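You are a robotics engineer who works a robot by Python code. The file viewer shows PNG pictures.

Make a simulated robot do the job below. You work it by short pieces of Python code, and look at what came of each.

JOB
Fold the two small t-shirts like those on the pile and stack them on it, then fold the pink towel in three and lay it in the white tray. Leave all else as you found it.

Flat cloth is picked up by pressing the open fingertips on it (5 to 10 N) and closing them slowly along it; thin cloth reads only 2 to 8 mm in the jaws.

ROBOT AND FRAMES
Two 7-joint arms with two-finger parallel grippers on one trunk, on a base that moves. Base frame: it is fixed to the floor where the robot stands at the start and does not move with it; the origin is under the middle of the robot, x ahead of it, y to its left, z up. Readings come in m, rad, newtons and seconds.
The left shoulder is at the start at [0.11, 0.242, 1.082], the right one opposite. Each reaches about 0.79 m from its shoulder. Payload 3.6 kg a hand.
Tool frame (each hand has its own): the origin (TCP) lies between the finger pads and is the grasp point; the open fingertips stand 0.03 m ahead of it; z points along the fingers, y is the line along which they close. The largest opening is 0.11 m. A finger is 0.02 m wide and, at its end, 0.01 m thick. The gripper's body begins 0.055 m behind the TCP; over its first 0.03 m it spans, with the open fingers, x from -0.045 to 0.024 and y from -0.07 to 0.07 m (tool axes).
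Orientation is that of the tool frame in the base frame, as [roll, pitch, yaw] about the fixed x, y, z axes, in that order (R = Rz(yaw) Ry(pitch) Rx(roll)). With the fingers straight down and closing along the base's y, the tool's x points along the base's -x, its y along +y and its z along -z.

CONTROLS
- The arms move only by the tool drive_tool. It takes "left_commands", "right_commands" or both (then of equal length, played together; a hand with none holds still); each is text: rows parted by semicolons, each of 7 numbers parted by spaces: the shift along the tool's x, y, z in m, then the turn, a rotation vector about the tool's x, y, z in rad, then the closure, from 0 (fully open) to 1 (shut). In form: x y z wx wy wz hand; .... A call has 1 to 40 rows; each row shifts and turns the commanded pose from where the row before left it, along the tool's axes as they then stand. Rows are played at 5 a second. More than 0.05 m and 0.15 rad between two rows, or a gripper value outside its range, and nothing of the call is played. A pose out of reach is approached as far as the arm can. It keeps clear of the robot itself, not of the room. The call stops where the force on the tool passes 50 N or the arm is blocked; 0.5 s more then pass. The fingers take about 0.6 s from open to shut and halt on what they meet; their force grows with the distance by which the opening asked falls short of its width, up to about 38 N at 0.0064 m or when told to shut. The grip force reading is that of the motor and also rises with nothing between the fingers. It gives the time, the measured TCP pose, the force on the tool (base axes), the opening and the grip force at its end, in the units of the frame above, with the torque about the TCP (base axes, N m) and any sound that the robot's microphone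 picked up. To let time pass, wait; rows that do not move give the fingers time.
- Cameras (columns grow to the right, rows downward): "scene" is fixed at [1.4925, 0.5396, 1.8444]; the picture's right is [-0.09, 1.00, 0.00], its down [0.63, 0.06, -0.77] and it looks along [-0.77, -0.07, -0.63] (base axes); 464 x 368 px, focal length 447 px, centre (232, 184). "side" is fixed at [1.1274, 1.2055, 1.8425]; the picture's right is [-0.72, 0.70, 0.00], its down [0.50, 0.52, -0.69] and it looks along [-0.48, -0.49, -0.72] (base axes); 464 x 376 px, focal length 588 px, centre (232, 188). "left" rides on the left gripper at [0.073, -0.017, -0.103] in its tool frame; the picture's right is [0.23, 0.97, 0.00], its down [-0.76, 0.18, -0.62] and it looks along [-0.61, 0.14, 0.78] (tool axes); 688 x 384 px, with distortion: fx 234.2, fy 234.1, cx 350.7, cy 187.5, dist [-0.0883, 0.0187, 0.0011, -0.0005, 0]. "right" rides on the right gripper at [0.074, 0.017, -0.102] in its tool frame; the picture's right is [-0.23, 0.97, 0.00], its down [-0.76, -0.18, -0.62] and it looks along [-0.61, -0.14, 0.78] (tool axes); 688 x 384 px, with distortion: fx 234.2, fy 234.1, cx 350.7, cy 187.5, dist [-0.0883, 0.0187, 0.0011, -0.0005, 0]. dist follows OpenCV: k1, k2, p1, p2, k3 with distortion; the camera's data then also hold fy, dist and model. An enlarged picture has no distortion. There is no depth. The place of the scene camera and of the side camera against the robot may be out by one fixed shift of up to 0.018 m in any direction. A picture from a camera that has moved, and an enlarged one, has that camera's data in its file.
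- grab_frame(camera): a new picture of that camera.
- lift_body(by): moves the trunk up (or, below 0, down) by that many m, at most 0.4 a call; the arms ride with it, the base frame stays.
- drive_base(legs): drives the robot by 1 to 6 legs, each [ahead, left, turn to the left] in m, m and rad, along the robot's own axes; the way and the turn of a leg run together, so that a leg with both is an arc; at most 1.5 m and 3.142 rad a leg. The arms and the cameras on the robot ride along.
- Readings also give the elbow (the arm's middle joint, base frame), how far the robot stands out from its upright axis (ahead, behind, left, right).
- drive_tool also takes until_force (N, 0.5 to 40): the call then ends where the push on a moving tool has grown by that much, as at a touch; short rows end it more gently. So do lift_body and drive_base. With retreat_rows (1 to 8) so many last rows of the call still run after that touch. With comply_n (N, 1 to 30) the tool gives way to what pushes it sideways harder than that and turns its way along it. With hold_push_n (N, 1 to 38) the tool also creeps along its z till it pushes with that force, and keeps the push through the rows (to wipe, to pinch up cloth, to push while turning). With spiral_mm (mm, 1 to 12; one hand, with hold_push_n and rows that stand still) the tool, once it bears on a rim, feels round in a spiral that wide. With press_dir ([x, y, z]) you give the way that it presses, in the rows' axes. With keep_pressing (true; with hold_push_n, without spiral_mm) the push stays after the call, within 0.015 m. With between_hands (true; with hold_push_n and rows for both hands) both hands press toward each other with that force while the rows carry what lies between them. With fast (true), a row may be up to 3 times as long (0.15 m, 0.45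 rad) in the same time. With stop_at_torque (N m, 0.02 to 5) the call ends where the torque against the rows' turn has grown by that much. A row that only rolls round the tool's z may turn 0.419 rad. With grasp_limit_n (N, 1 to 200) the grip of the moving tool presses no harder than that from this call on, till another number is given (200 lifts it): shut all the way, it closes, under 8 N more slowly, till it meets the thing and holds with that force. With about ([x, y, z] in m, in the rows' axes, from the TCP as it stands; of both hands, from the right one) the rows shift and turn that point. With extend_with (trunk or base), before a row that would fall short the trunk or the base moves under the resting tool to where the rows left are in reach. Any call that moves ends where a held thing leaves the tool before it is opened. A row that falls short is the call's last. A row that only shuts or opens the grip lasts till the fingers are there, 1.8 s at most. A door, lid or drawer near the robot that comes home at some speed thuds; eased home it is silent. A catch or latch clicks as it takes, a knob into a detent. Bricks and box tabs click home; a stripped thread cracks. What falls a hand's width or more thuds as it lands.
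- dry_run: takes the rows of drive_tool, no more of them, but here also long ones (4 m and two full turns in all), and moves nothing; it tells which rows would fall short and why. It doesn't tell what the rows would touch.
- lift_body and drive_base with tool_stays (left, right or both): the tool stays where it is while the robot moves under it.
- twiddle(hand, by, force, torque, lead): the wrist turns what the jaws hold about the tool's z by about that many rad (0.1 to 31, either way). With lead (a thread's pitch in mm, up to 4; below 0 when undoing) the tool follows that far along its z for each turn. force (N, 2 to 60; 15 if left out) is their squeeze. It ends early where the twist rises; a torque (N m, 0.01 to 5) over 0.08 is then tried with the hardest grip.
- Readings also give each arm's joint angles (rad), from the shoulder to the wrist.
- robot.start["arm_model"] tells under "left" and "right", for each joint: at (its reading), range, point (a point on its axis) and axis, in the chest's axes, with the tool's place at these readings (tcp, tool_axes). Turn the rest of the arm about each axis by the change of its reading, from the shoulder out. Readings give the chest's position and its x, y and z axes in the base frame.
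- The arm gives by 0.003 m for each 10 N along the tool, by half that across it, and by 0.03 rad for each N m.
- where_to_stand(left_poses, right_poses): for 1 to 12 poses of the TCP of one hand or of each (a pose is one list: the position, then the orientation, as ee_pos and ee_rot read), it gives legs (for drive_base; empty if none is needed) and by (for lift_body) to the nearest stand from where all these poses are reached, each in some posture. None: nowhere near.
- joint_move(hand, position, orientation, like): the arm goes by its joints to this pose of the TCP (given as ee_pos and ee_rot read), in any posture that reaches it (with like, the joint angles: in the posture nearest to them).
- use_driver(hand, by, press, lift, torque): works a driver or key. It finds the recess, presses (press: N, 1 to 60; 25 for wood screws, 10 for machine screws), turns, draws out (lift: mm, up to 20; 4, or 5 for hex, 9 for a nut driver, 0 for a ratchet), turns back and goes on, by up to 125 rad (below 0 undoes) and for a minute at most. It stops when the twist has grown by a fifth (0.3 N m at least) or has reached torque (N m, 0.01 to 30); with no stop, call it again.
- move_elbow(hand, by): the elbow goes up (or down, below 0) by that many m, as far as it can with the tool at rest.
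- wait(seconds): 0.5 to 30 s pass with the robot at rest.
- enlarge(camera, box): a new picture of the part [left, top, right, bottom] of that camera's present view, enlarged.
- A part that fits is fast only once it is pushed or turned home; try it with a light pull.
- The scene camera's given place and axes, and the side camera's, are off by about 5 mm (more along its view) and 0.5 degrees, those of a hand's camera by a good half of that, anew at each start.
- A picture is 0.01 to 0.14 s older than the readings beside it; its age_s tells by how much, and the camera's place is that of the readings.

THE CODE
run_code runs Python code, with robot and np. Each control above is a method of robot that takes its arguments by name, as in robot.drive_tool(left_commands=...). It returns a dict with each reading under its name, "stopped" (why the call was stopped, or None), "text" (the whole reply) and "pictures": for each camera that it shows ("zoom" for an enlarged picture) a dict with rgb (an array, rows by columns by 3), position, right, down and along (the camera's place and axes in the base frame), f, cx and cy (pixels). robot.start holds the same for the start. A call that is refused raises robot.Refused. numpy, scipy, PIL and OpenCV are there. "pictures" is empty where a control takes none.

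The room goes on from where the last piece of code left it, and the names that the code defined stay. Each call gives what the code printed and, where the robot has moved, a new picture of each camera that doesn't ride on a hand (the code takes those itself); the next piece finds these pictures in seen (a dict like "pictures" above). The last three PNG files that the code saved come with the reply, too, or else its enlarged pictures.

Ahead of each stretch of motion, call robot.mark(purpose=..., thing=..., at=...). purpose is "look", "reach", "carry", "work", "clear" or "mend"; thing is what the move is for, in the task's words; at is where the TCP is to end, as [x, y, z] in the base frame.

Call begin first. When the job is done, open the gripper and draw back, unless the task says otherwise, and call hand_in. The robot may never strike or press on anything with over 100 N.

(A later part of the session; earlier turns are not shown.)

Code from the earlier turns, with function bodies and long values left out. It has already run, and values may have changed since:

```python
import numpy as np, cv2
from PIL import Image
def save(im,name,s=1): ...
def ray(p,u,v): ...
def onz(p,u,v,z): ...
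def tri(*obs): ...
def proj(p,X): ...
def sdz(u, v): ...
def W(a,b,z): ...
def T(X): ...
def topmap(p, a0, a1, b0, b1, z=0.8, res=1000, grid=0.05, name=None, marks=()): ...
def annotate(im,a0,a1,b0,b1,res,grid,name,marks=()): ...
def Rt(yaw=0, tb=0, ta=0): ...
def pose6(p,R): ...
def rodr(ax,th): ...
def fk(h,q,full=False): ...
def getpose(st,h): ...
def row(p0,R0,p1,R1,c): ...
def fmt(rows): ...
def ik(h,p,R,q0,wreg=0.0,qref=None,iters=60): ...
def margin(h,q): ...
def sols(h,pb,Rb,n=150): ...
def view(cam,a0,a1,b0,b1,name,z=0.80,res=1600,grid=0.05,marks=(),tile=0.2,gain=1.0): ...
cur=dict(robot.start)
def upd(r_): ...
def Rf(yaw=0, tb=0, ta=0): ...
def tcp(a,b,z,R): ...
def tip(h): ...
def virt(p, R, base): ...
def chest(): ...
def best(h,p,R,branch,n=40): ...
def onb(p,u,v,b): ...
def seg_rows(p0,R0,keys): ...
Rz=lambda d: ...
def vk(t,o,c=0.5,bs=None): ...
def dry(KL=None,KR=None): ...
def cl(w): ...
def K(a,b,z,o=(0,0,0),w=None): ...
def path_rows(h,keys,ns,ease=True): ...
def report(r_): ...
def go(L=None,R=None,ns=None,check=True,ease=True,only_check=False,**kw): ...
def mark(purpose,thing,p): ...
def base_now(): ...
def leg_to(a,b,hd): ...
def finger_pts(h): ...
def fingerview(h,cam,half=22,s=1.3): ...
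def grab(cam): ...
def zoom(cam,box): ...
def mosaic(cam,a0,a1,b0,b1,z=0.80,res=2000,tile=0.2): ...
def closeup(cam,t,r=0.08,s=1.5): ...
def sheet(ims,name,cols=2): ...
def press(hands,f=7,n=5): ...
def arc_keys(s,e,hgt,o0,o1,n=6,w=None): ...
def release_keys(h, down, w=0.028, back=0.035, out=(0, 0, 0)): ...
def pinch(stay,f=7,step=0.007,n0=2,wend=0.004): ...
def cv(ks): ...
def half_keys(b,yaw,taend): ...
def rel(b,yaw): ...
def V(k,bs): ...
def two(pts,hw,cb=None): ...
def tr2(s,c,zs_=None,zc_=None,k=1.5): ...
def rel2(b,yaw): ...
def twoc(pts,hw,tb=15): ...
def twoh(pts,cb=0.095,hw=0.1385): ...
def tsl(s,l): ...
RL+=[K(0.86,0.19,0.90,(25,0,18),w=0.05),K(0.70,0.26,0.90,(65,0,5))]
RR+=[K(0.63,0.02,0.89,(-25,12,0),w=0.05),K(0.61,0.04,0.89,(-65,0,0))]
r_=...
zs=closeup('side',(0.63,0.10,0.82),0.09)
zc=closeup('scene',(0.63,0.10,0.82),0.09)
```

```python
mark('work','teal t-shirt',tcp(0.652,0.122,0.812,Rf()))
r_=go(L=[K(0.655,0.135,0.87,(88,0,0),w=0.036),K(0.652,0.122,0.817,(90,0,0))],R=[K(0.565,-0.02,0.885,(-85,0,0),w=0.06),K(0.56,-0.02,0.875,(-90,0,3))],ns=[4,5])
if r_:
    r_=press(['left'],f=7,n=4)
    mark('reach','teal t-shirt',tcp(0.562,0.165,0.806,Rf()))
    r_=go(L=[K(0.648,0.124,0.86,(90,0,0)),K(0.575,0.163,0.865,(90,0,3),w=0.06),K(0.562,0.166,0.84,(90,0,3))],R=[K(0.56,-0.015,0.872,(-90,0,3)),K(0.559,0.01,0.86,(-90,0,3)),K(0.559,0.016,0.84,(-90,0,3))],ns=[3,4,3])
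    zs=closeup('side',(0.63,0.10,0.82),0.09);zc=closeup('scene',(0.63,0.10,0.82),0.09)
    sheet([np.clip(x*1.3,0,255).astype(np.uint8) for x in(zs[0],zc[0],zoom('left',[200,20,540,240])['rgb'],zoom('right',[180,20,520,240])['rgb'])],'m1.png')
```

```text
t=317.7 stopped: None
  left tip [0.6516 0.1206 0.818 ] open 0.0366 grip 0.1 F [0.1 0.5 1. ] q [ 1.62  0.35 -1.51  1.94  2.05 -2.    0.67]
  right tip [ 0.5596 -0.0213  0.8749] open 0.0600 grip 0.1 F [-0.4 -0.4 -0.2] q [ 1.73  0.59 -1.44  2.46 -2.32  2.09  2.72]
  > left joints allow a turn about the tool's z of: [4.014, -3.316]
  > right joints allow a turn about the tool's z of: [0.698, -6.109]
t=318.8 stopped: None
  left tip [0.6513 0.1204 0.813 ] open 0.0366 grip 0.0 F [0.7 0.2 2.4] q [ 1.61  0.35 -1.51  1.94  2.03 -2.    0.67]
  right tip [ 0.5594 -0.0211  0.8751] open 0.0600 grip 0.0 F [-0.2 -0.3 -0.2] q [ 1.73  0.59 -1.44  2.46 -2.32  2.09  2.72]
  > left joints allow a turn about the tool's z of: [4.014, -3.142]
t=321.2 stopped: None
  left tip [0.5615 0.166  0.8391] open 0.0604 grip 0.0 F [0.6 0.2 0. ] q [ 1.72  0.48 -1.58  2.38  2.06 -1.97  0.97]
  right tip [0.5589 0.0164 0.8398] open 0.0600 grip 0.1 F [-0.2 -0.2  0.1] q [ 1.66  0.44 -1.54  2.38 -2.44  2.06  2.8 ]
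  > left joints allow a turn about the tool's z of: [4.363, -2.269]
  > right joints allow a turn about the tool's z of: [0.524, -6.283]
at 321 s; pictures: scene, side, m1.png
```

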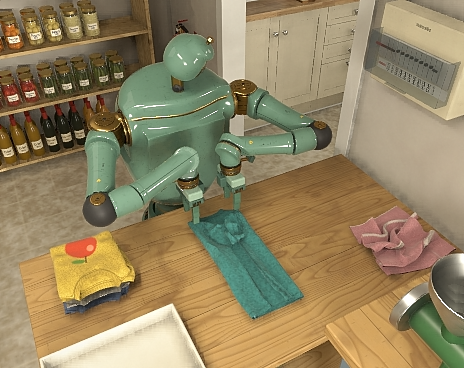

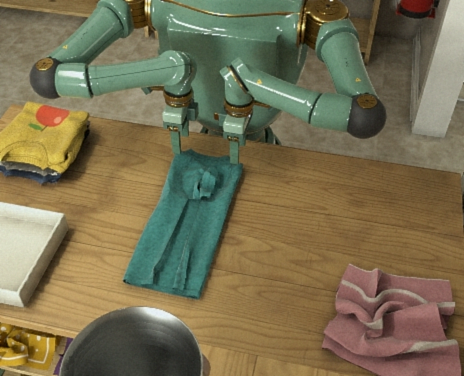

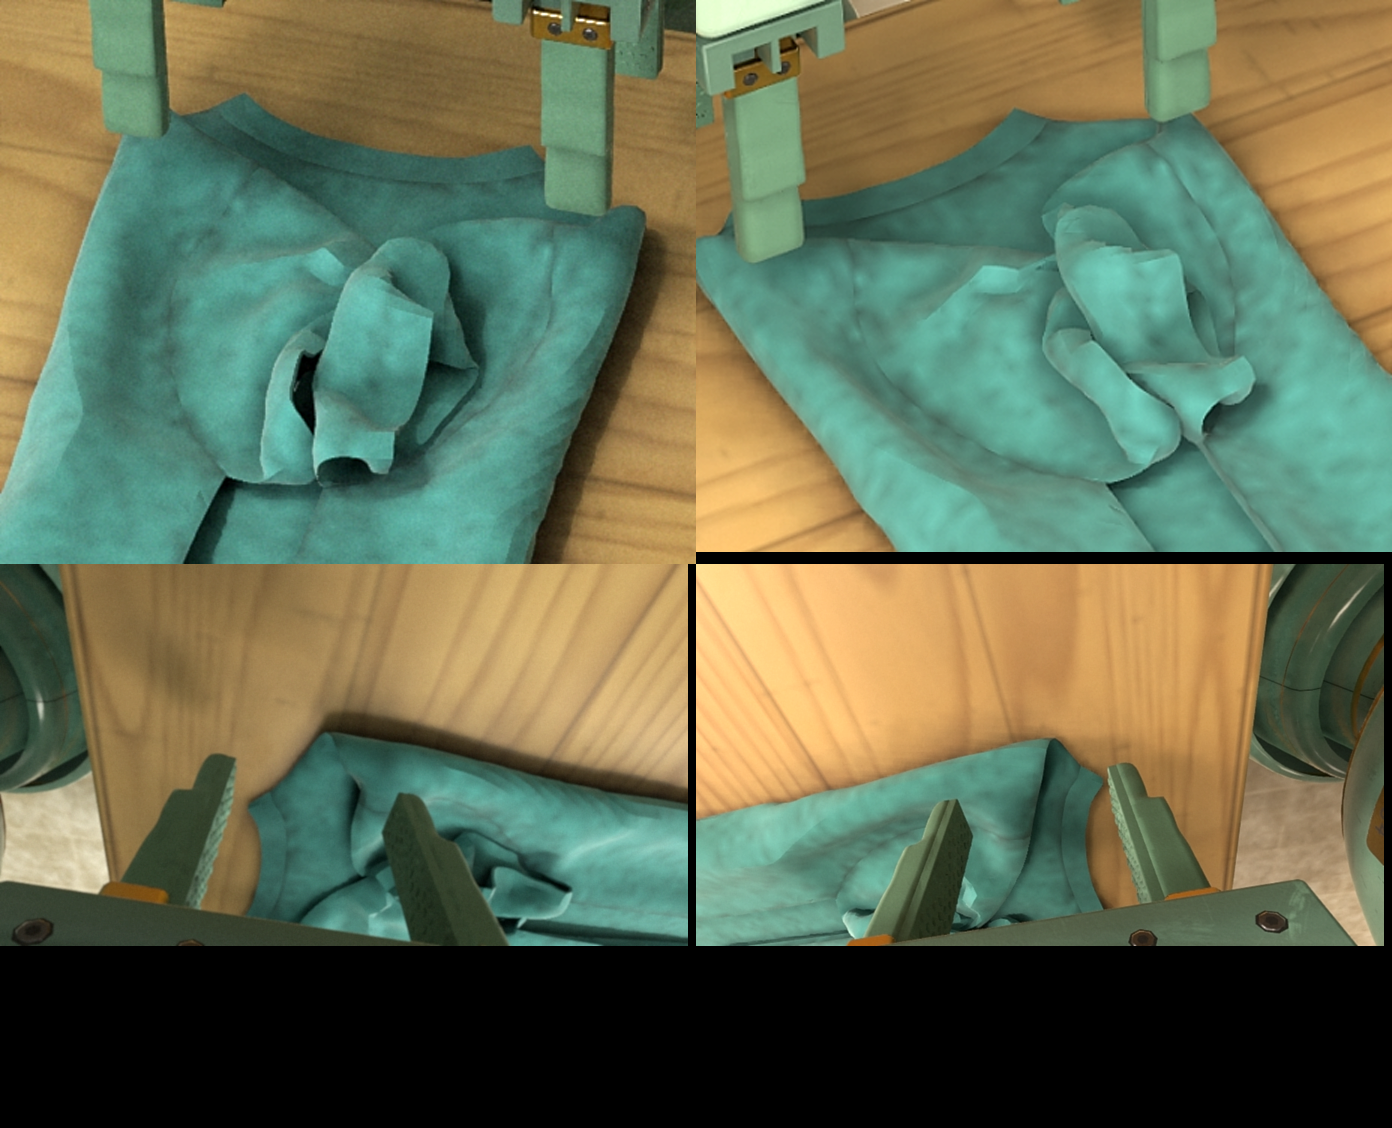

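```python
r_=go(L=[K(0.563,0.165,0.809,(90,0,3))],R=[K(0.560,0.018,0.809,(-90,0,3))],ns=[4])
if r_:
    r_=pinch({'left':(1,0),'right':(1,0)},n0=4,wend=0.005)
    a1=[zoom('left',[200,20,540,240])['rgb'],zoom('right',[180,20,520,240])['rgb']]
    mark('work','teal t-shirt',tcp(0.83,0.165,0.83,Rf()))
    r_=go(L=[K(0.585,0.165,0.88,(90,0,8),w=0),K(0.585,0.165,1.0,(90,0,3))],R=[K(0.583,0.018,0.88,(-90,0,8),w=0),K(0.585,0.018,1.0,(-90,0,3))],ns=[5,7])
    view('side',0.55,1.0,-0.05,0.3,'m2.png',z=0.807,gain=1.3);view('scene',0.55,1.0,-0.05,0.3,'m1.png',z=0.807,gain=1.2)
    sheet([np.array(Image.open('m1.png')),np.array(Image.open('m2.png'))],'m2.png')
    sheet(a1+[np.clip(x*1.3,0,255).astype(np.uint8) for x in(closeup('side',(0.66,0.09,0.9),0.18)[0],closeup('scene',(0.66,0.09,0.9),0.18)[0])],'m1.png')
```

```text
t=322.5 stopped: None
  left tip [0.5637 0.1653 0.8094] open 0.0604 grip 0.1 F [ 0.3 -0.1  0.3] q [ 1.63  0.48 -1.62  2.37  1.94 -1.96  0.95]
  right tip [0.5604 0.0182 0.8092] open 0.0600 grip 0.2 F [-0.3 -0.1  0.1] q [ 1.6   0.45 -1.6   2.36 -2.52  2.    2.81]
  > left joints allow a turn about the tool's z of: [4.363, -2.094]
  > right joints allow a turn about the tool's z of: [0.524, -6.283]
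t=330.2 stopped: None
  left tip [0.5903 0.1646 0.8049] open 0.0065 grip 6.4 F [0.  0.6 6.9] q [ 1.61  0.5  -1.6   2.28  1.92 -1.95  0.83]
  right tip [0.5873 0.0177 0.8039] open 0.0070 grip 6.2 F [-2.2  0.5  7. ] q [ 1.6   0.47 -1.6   2.27 -2.5   1.96  2.73]
  > left joints allow a turn about the tool's z of: [4.189, -2.269]
  > right joints allow a turn about the tool's z of: [0.524, -6.283]
t=333.2 stopped: None
  left tip [0.5871 0.1653 0.9974] open 0.0037 grip 38.0 F [ 0.5  0.2 -0.1] q [ 2.15  0.5  -1.41  2.2   2.62 -2.03  0.86]
  right tip [0.5865 0.0189 0.9978] open 0.0040 grip 37.7 F [-0.3  0.1 -0.1] q [ 1.99  0.42 -1.25  2.18 -2.08  2.27  2.56]
  > left joints allow a turn about the tool's z of: [4.189, -2.967]
  > right joints allow a turn about the tool's z of: [0.698, -5.585]
at 334 s; pictures: scene, side, m2.png, m1.png
```

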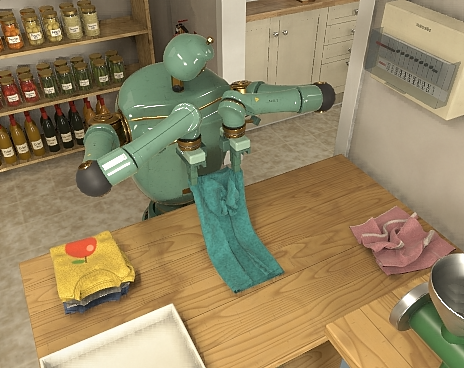

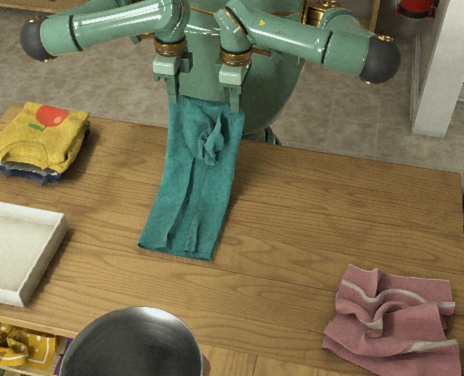

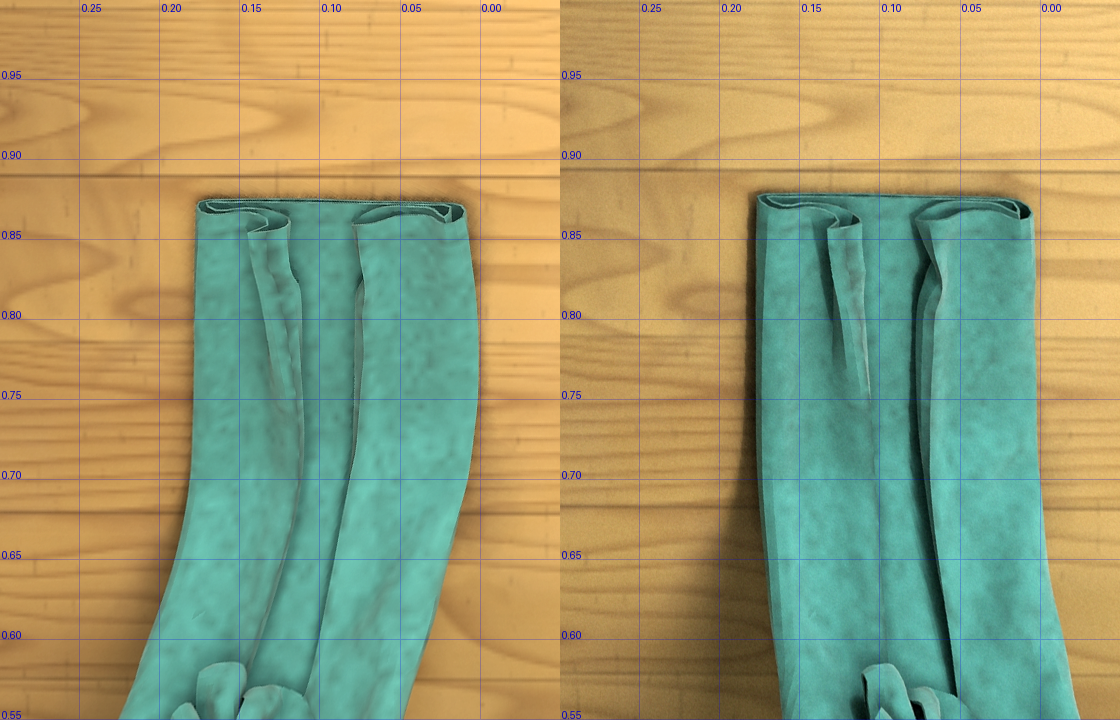

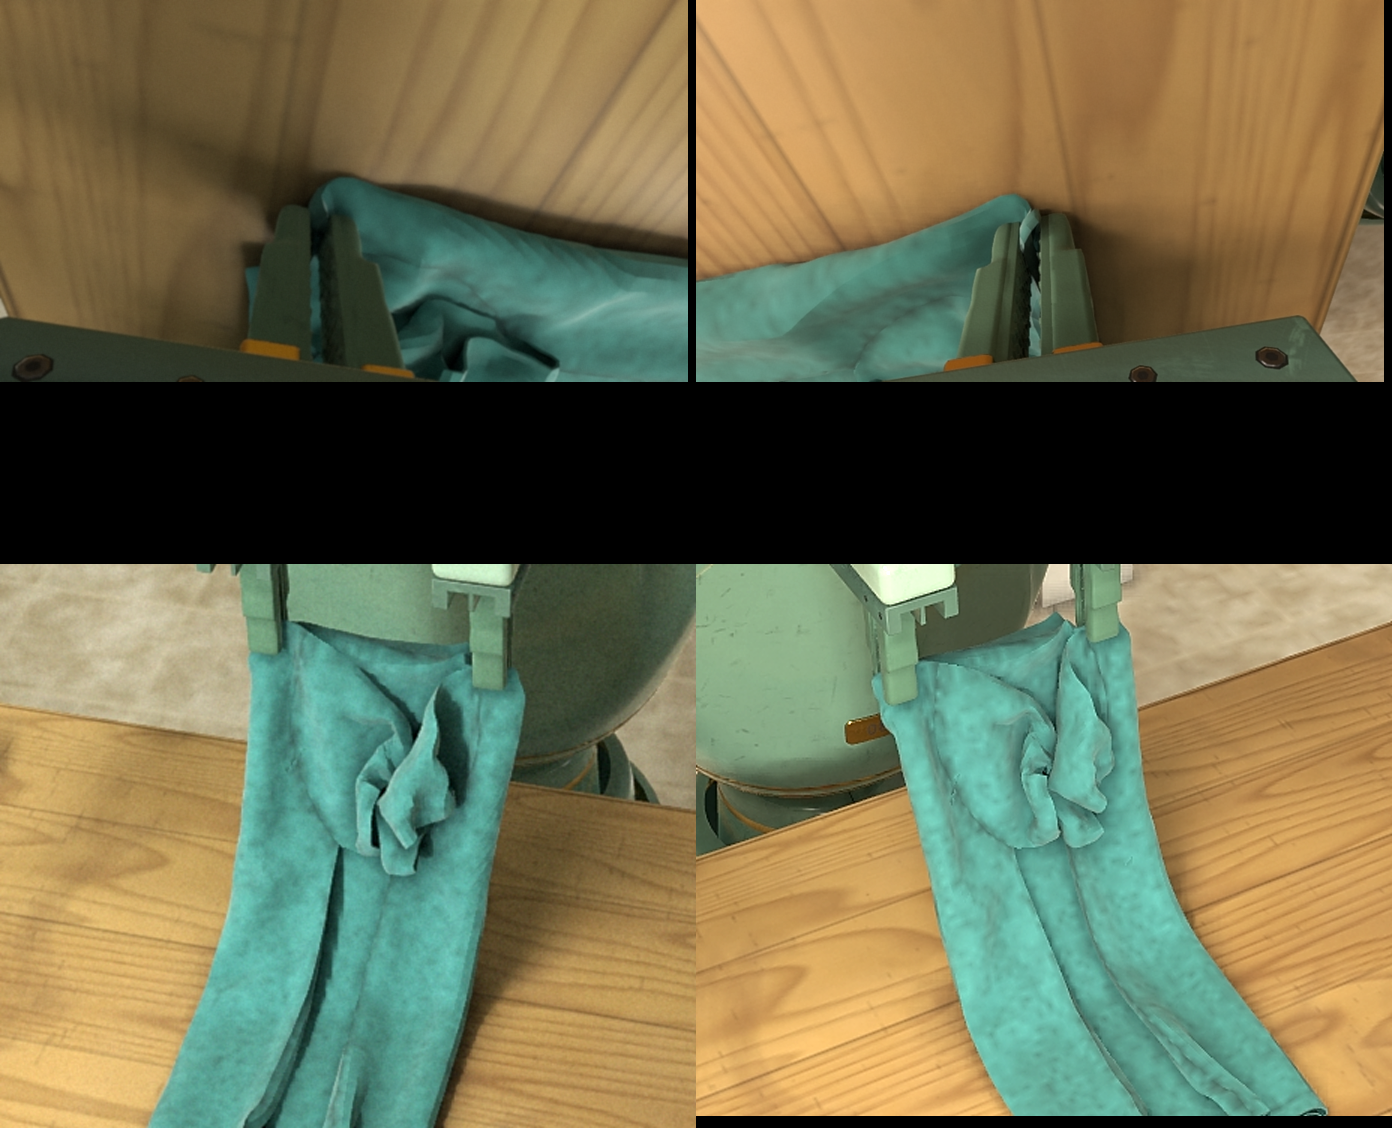

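```python
import inspect
print(tip('left'),tip('right'),base_now())
i1,c1=closeup('side',(0.72,0.09,0.86),0.3,2) if False else (None,None)
s=grab('scene'); d=grab('side')
```

```text
[0.5871 0.1653 0.9974] [0.5865 0.0189 0.9978] [ 0.2207  0.0848 -0.1122]
at 334 s; pictures: none, as the robot has not moved
```

```python
print(type(s), s.keys() if isinstance(s,dict) else '')
from PIL import Image
def up(p,k=2): 
    return Image.fromarray(p['rgb']).resize((p['rgb'].shape[1]*k,p['rgb'].shape[0]*k),Image.LANCZOS)
a=up(s);b=up(d)
im=Image.new('RGB',(a.width+b.width,max(a.height,b.height)));im.paste(a,(0,0));im.paste(b,(a.width,0));im.save('now.png')
view('side',0.45,1.1,-0.1,0.72,'map.png',z=0.805)
import dis
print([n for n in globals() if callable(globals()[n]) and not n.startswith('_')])
```

```text
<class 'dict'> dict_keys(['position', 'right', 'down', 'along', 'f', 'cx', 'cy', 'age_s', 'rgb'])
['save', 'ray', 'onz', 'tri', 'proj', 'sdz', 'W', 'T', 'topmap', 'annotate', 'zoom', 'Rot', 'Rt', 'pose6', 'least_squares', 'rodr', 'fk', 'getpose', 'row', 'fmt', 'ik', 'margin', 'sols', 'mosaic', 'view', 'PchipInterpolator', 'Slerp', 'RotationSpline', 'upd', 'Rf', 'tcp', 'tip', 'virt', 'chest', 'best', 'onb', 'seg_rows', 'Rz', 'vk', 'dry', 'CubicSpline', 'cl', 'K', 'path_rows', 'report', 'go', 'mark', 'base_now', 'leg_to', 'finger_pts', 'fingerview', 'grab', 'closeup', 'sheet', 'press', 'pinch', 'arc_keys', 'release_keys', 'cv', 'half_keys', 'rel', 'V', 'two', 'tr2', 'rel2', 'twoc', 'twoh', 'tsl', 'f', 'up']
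at 334 s; pictures: now.png, map.png
```

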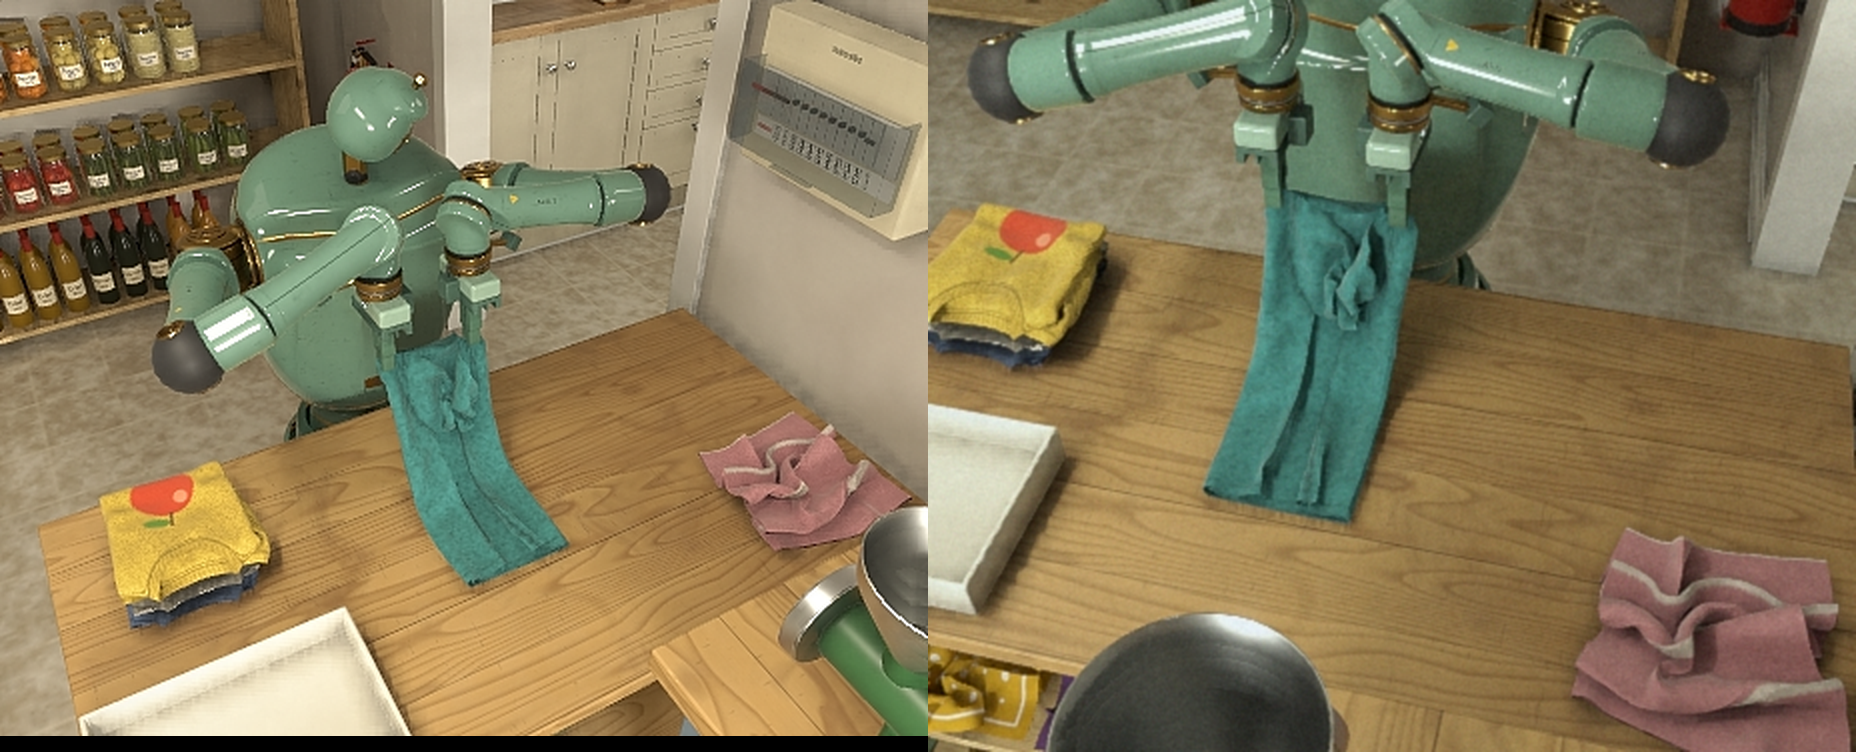

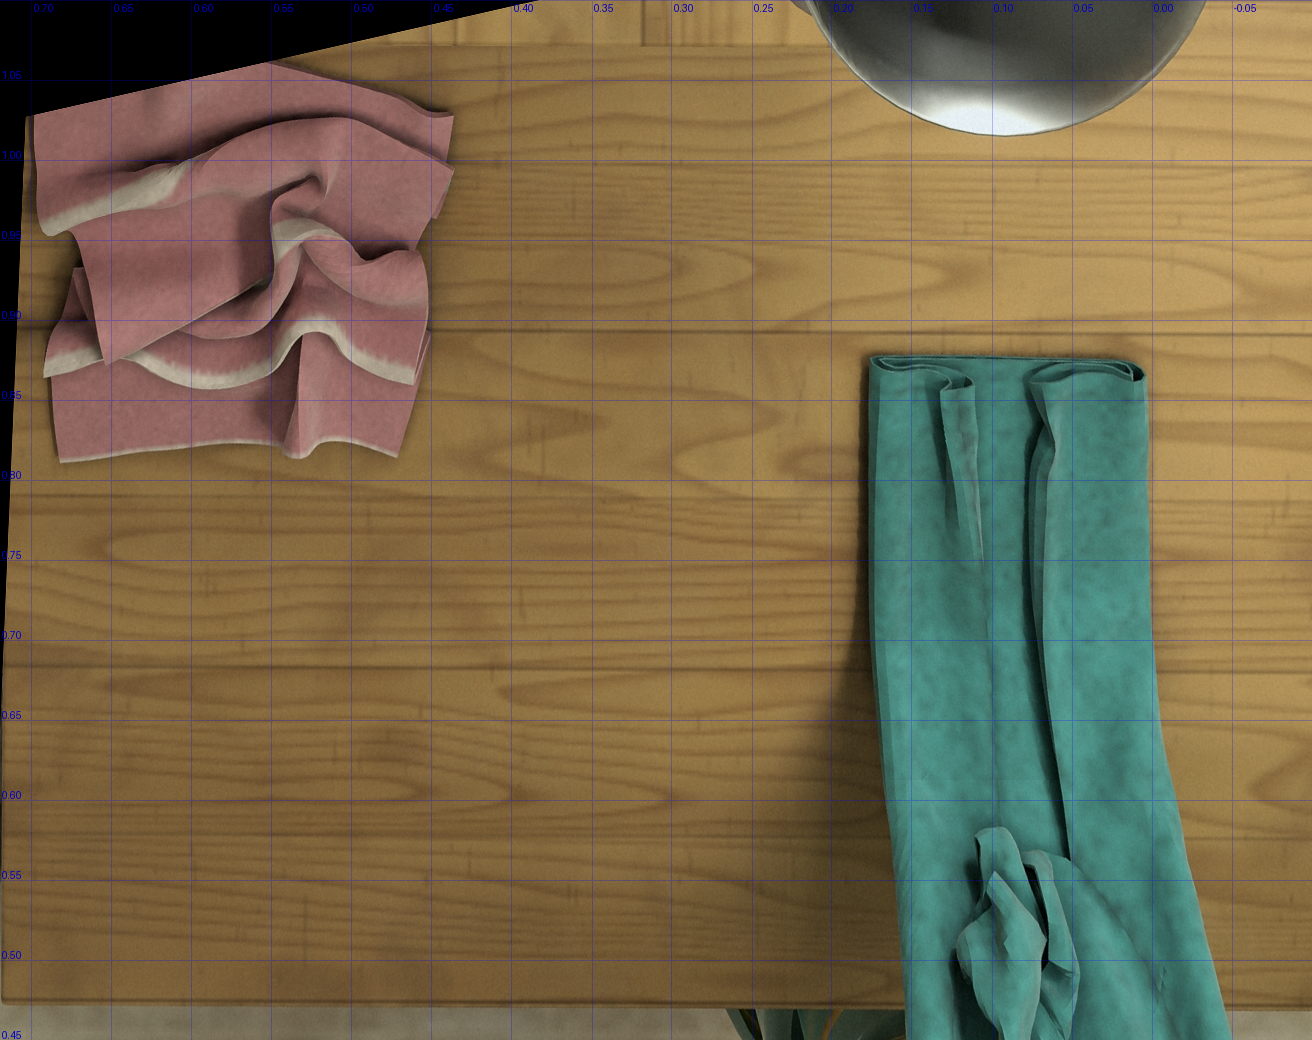

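```python
def tk(pts,bl=0.165,br=0.018,w=None):
    L=[K(a,bl,z,o=(90,0,ta),w=w) for a,z,ta in pts]; R=[K(a,br,z,o=(-90,0,ta),w=w) for a,z,ta in pts]
    return L,R
for te in (-20,-15,-10):
    pts=[(0.64,0.985,0),(0.715,0.968,te*0.25),(0.78,0.925,te*0.55),(0.82,0.87,te*0.85),(0.831,0.829,te)]
    L,R=tk(pts)
    print(te, go(L=L,R=R,ns=[3,4,5,4,4],only_check=True))
```

```text
DRY: every row is in reach
-20 None
DRY: every row is in reach
-15 None
DRY: every row is in reach
-10 None
at 334 s; pictures: scene, side
```

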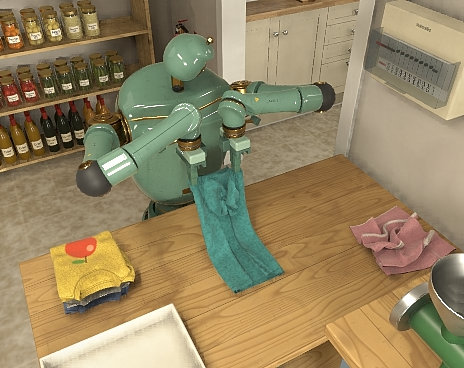

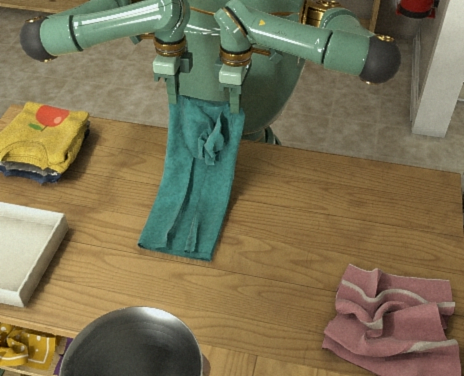

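```python
te=-22
pts=[(0.64,0.985,0),(0.715,0.968,te*0.25),(0.78,0.925,te*0.55),(0.82,0.872,te*0.85),(0.831,0.831,te)]
L,R=tk(pts)
mark('work','teal t-shirt',(0.831,0.091,0.86))
r=go(L=L,R=R,ns=[3,4,5,4,4])
i1,c1=closeup('side',(0.78,0.09,0.83),0.17); i2,c2=closeup('scene',(0.78,0.09,0.83),0.17)
sheet([i1,i2],'s.png')
view('side',0.55,1.0,-0.1,0.3,'map.png',z=0.815,res=2400)
```

```text
DRY: left hand would fall short: row 19 (row 19: the arm is stretched; short by 0.01 m and 0.017 rad; the last pose is in reach with the trunk moved by -0.15 m; with extend_with the robot looks for a place from which the rows are in reach)
right hand would fall short: row 19 (row 19: the arm is stretched; short by 0.011 m and 0.017 rad; the last pose is in reach with the trunk moved by -0.15 m; with extend_with the robot looks for a place from which the rows are in reach)
at 334 s; pictures: scene, side, s.png, map.png
```

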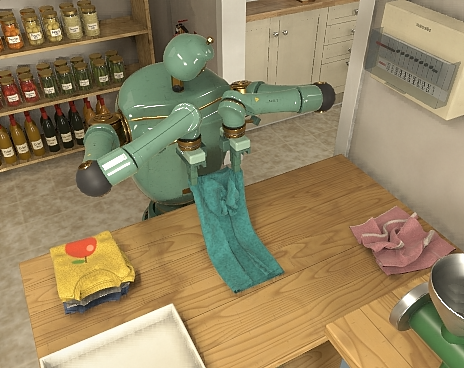

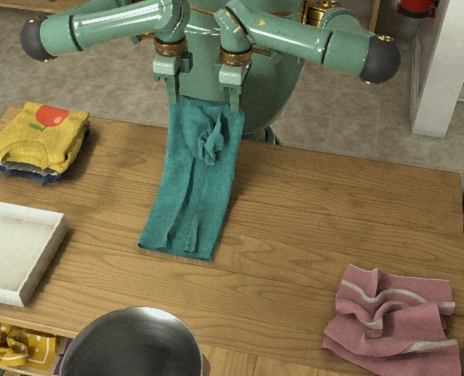

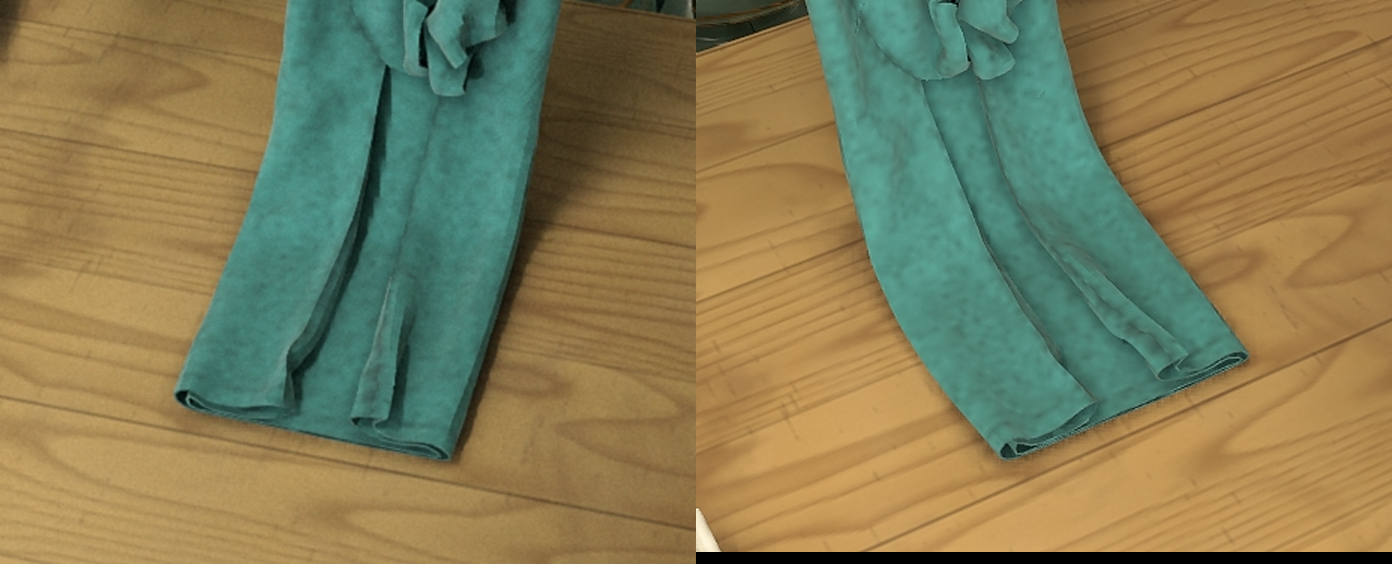

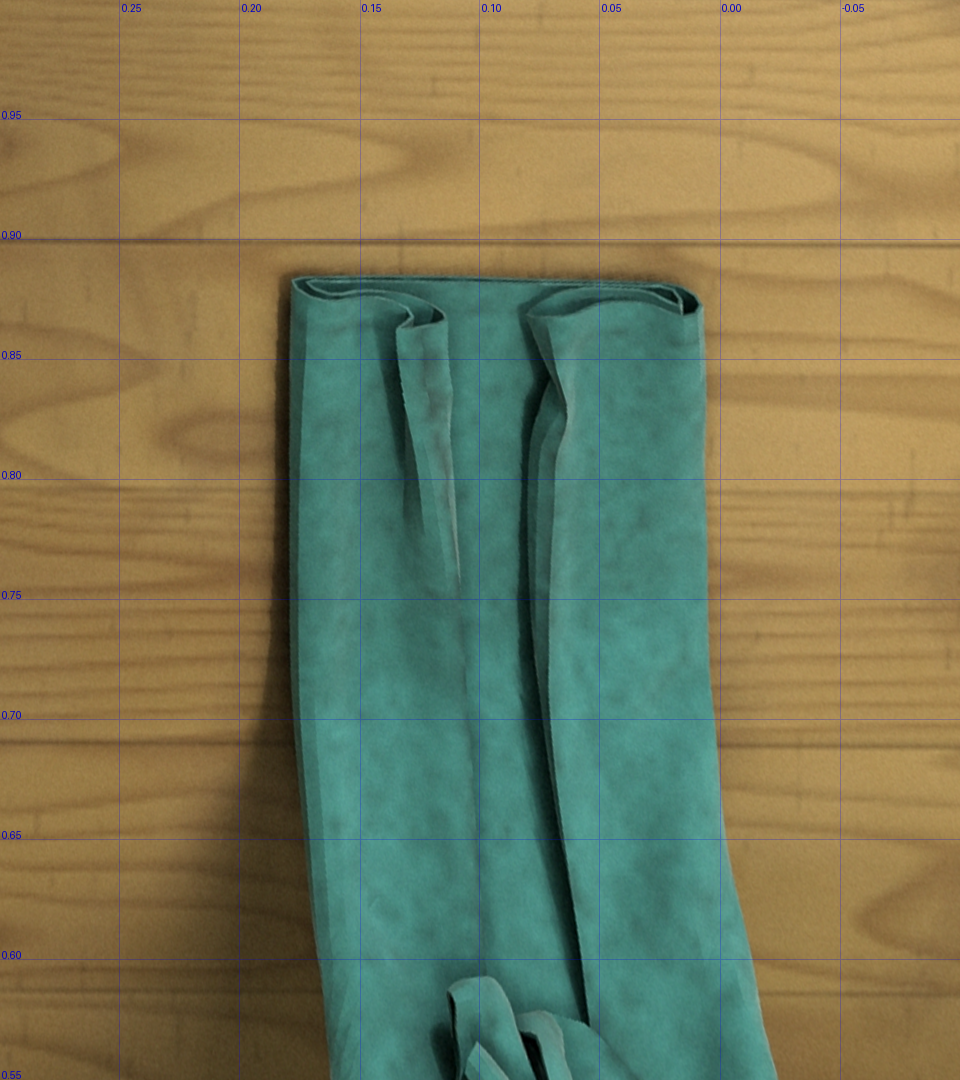

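```python
te=-17
pts=[(0.64,0.985,0),(0.715,0.968,te*0.25),(0.78,0.925,te*0.55),(0.82,0.872,te*0.85),(0.831,0.831,te)]
L,R=tk(pts)
mark('work','teal t-shirt',(0.831,0.091,0.86))
r=go(L=L,R=R,ns=[3,4,5,4,4])
i1,c1=closeup('side',(0.78,0.09,0.83),0.17); i2,c2=closeup('scene',(0.78,0.09,0.83),0.17)
sheet([i1,i2],'s.png')
view('side',0.55,1.0,-0.1,0.3,'map.png',z=0.815,res=2400)
```

```text
t=338.2 stopped: None
  left tip [0.8307 0.1642 0.8307] open 0.0037 grip 38.1 F [ 0.9 -0.1  0.1] q [ 1.69 -0.01 -1.39  0.59  2.33 -2.28 -0.14]
  right tip [0.8316 0.0177 0.8312] open 0.0038 grip 37.8 F [ 0.3 -0.2 -0.3] q [ 1.78 -0.04 -1.72  0.54 -2.04  2.13  1.42]
  > left joints allow a turn about the tool's z of: [2.967, -3.316]
  > right joints allow a turn about the tool's z of: [1.571, -4.363]
at 338 s; pictures: scene, side, s.png, map.png
```

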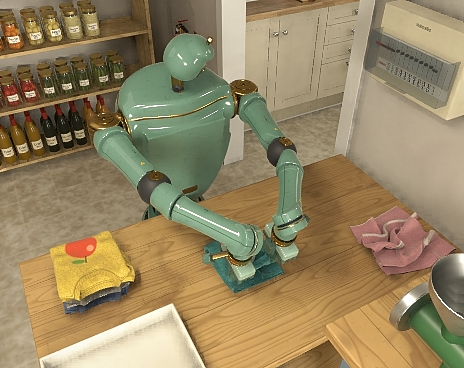

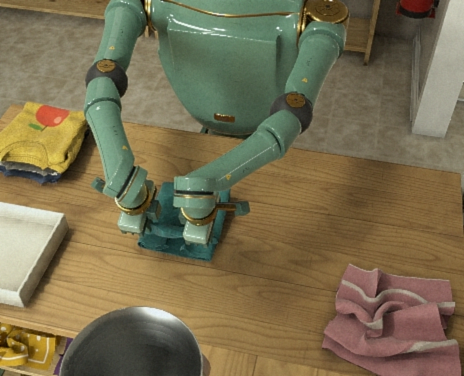

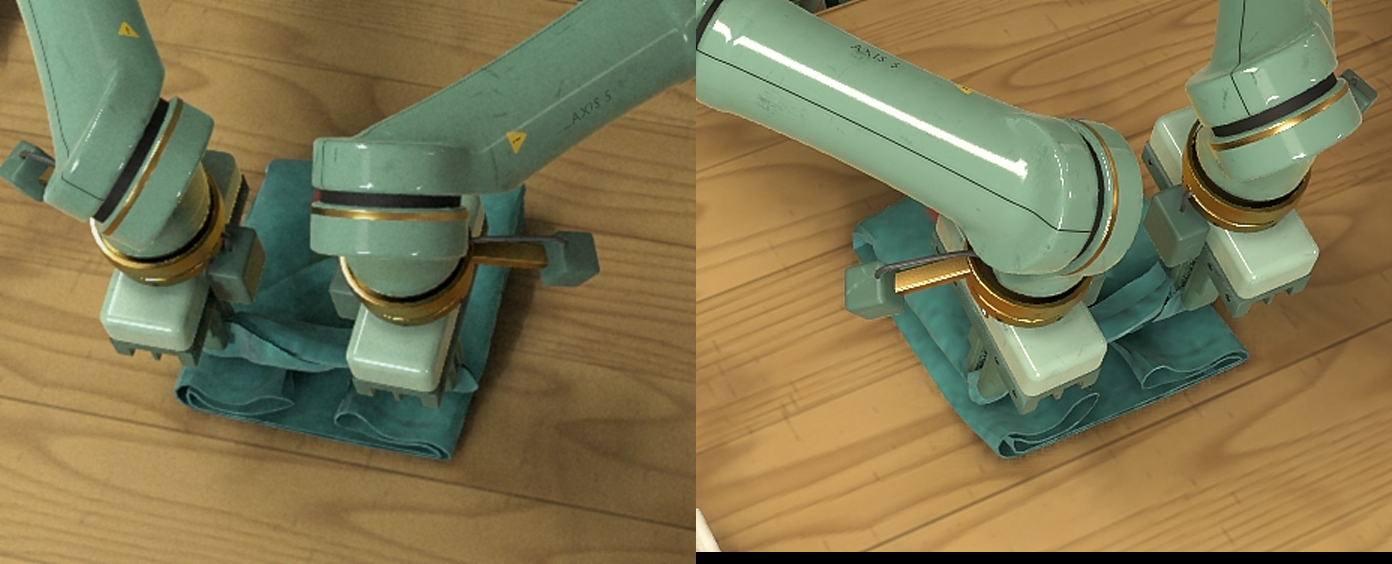

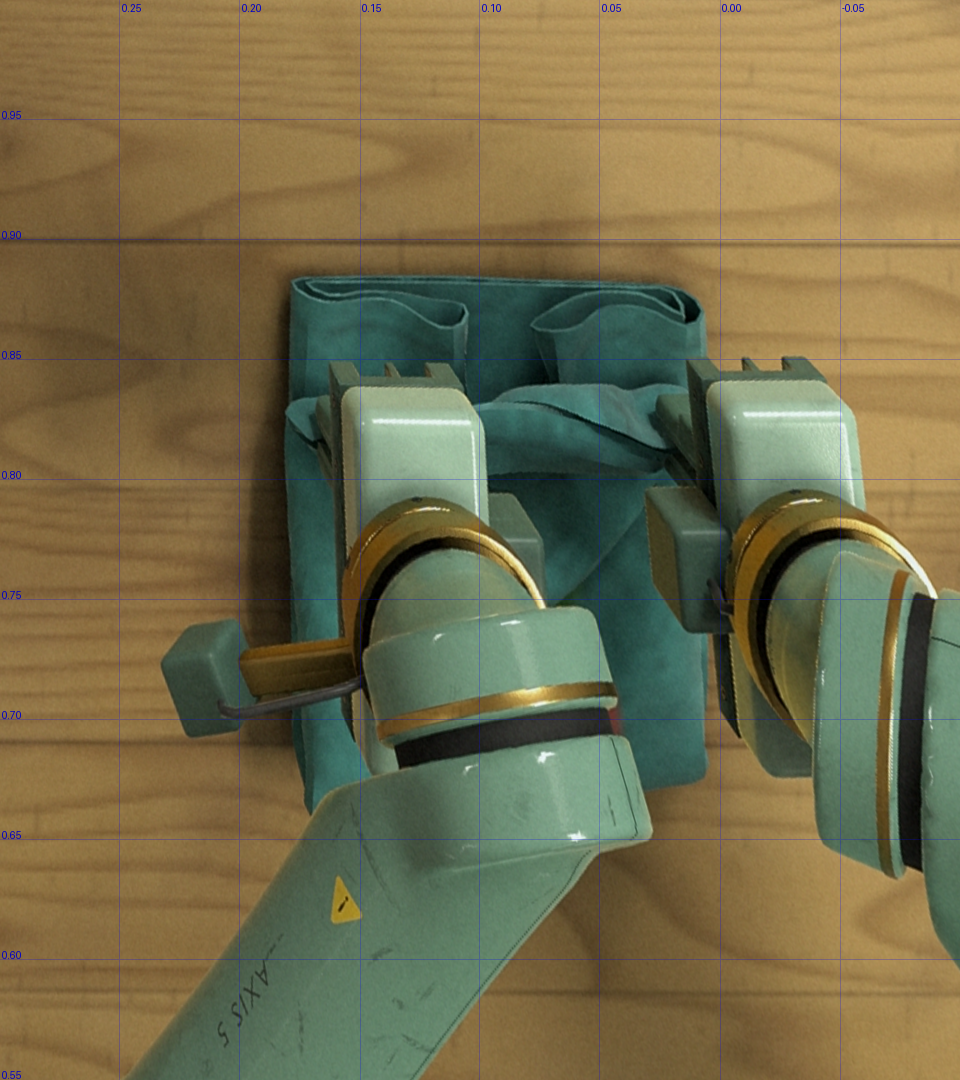

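```python
l=grab('left'); r_=grab('right')
im=Image.new('RGB',(1376,768*2))
im.paste(up(l),(0,0)); im.paste(up(r_),(0,768)); im.save('h.png')
i1,c1=closeup('side',(0.83,0.09,0.83),0.11); i2,c2=closeup('scene',(0.80,0.07,0.83),0.13)
sheet([i1,i2],'s.png')
```

```text
at 338 s; pictures: h.png, s.png
```

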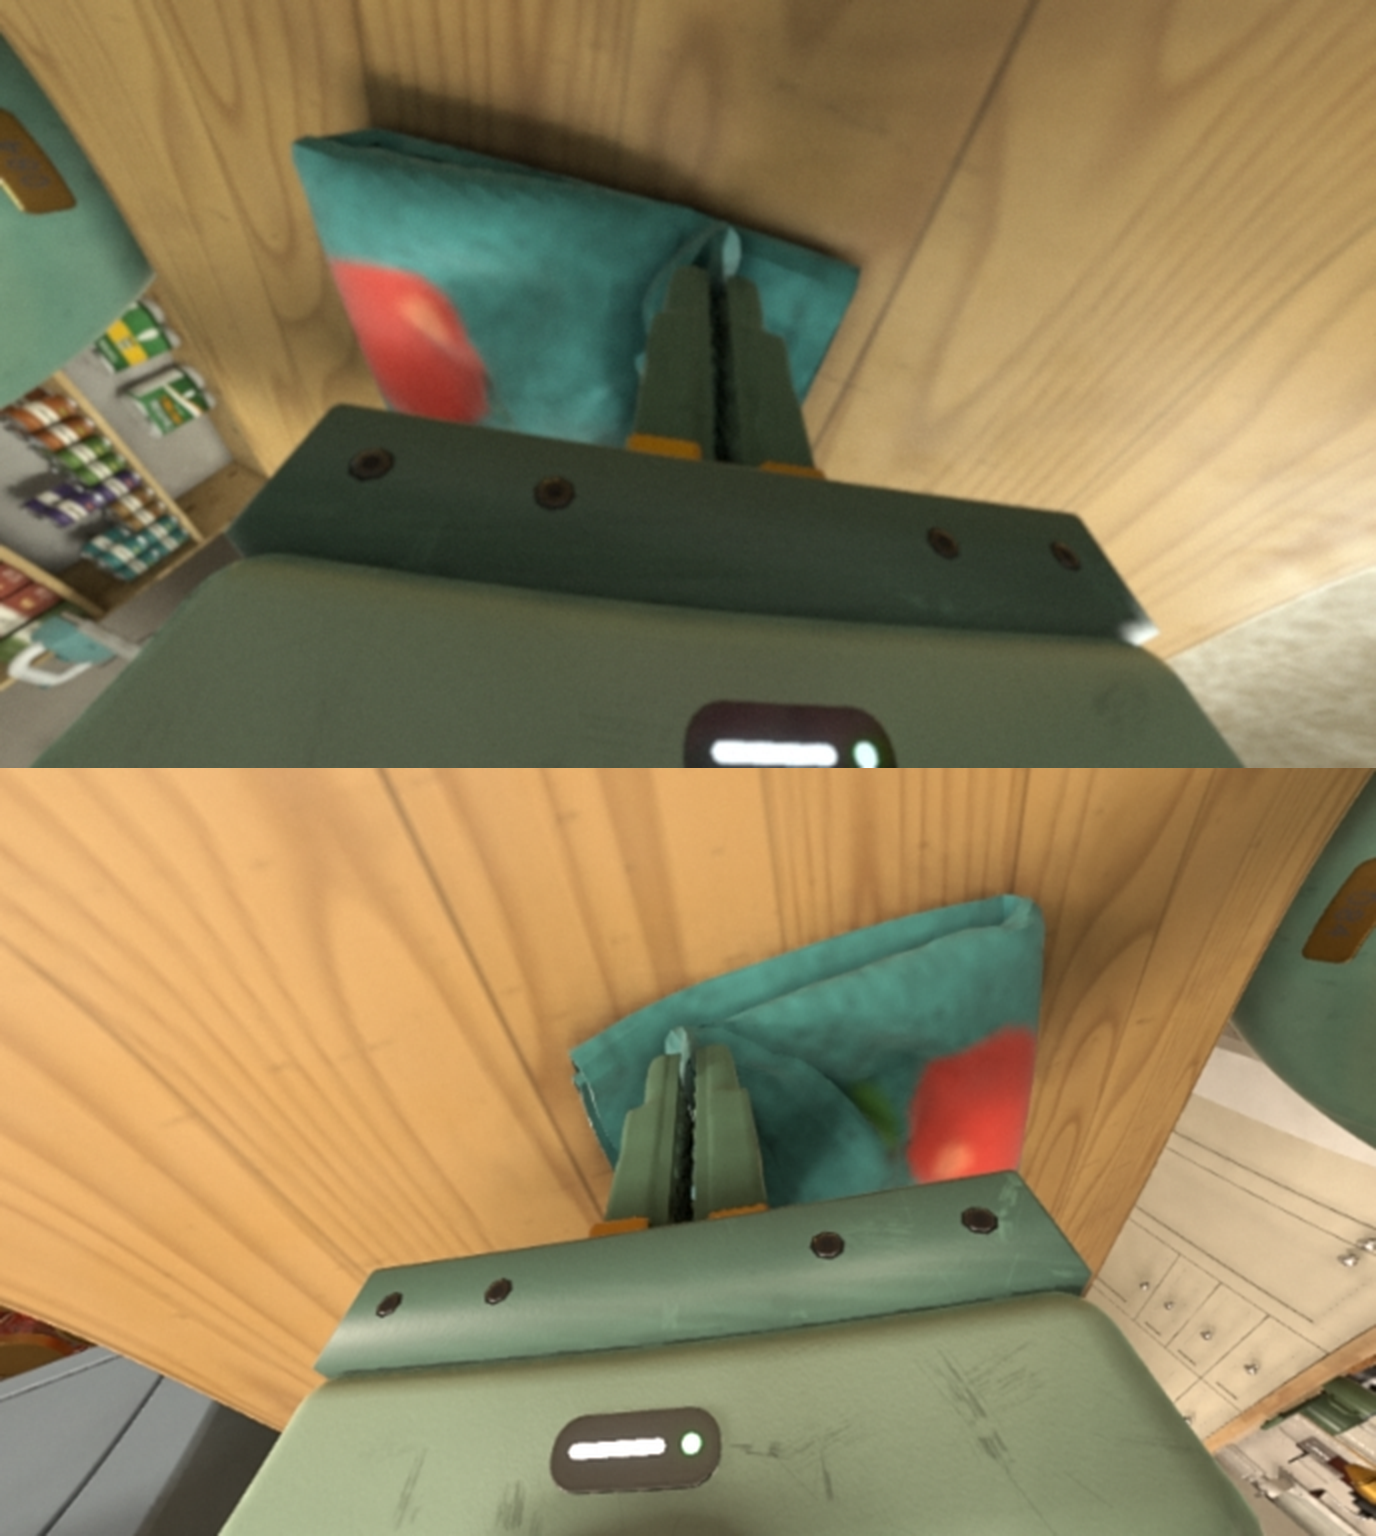

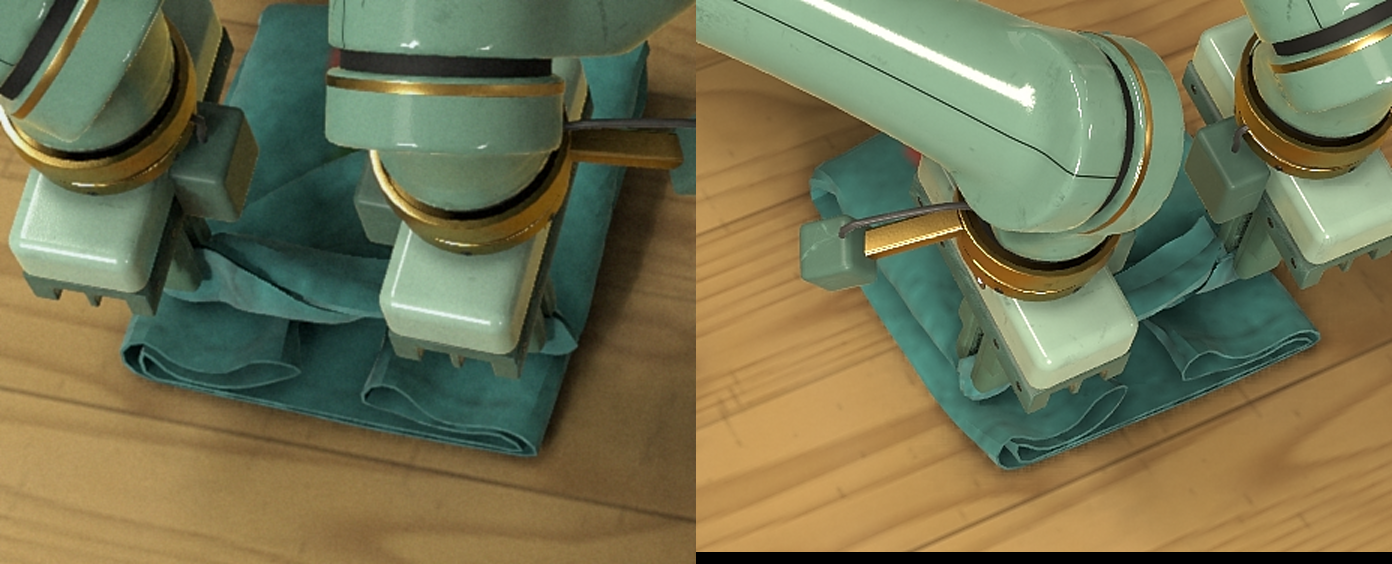

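```python
pts=[(0.834,0.832,-16,0.022),(0.862,0.836,-4,0.022),(0.885,0.845,8,0.022),(0.885,0.885,12,0.03),(0.80,0.935,10,0.05),(0.66,0.92,5,0.06)]
L=[K(a,0.165,z,o=(90,0,ta),w=w) for a,z,ta,w in pts]; R=[K(a,0.018,z,o=(-90,0,ta),w=w) for a,z,ta,w in pts]
mark('clear','teal t-shirt',(0.66,0.091,0.95))
r=go(L=L,R=R,ns=[3,4,3,2,3,5])
i1,c1=closeup('side',(0.78,0.09,0.83),0.17); i2,c2=closeup('scene',(0.78,0.09,0.83),0.17)
sheet([i1,i2],'s.png')
view('side',0.55,1.0,-0.1,0.3,'map.png',z=0.815,res=2400)
l=grab('left'); r_=grab('right')
im=Image.new('RGB',(1376,768*2))
im.paste(up(l),(0,0)); im.paste(up(r_),(0,768)); im.save('h.png')
```

```text
t=342.6 stopped: None
  left tip [0.6609 0.1655 0.9209] open 0.0587 grip 0.1 F [0.9 0.1 0.1] q [ 1.96  0.5  -1.53  2.07  2.28 -1.96  0.63]
  right tip [0.6592 0.0184 0.9194] open 0.0589 grip 0.1 F [-0.2  0.   0.4] q [ 1.91  0.47 -1.48  2.06 -2.2   2.02  2.5 ]
  > left joints allow a turn about the tool's z of: [4.189, -3.316]
  > right joints allow a turn about the tool's z of: [0.873, -5.585]
at 343 s; pictures: scene, side, s.png, map.png, h.png
```

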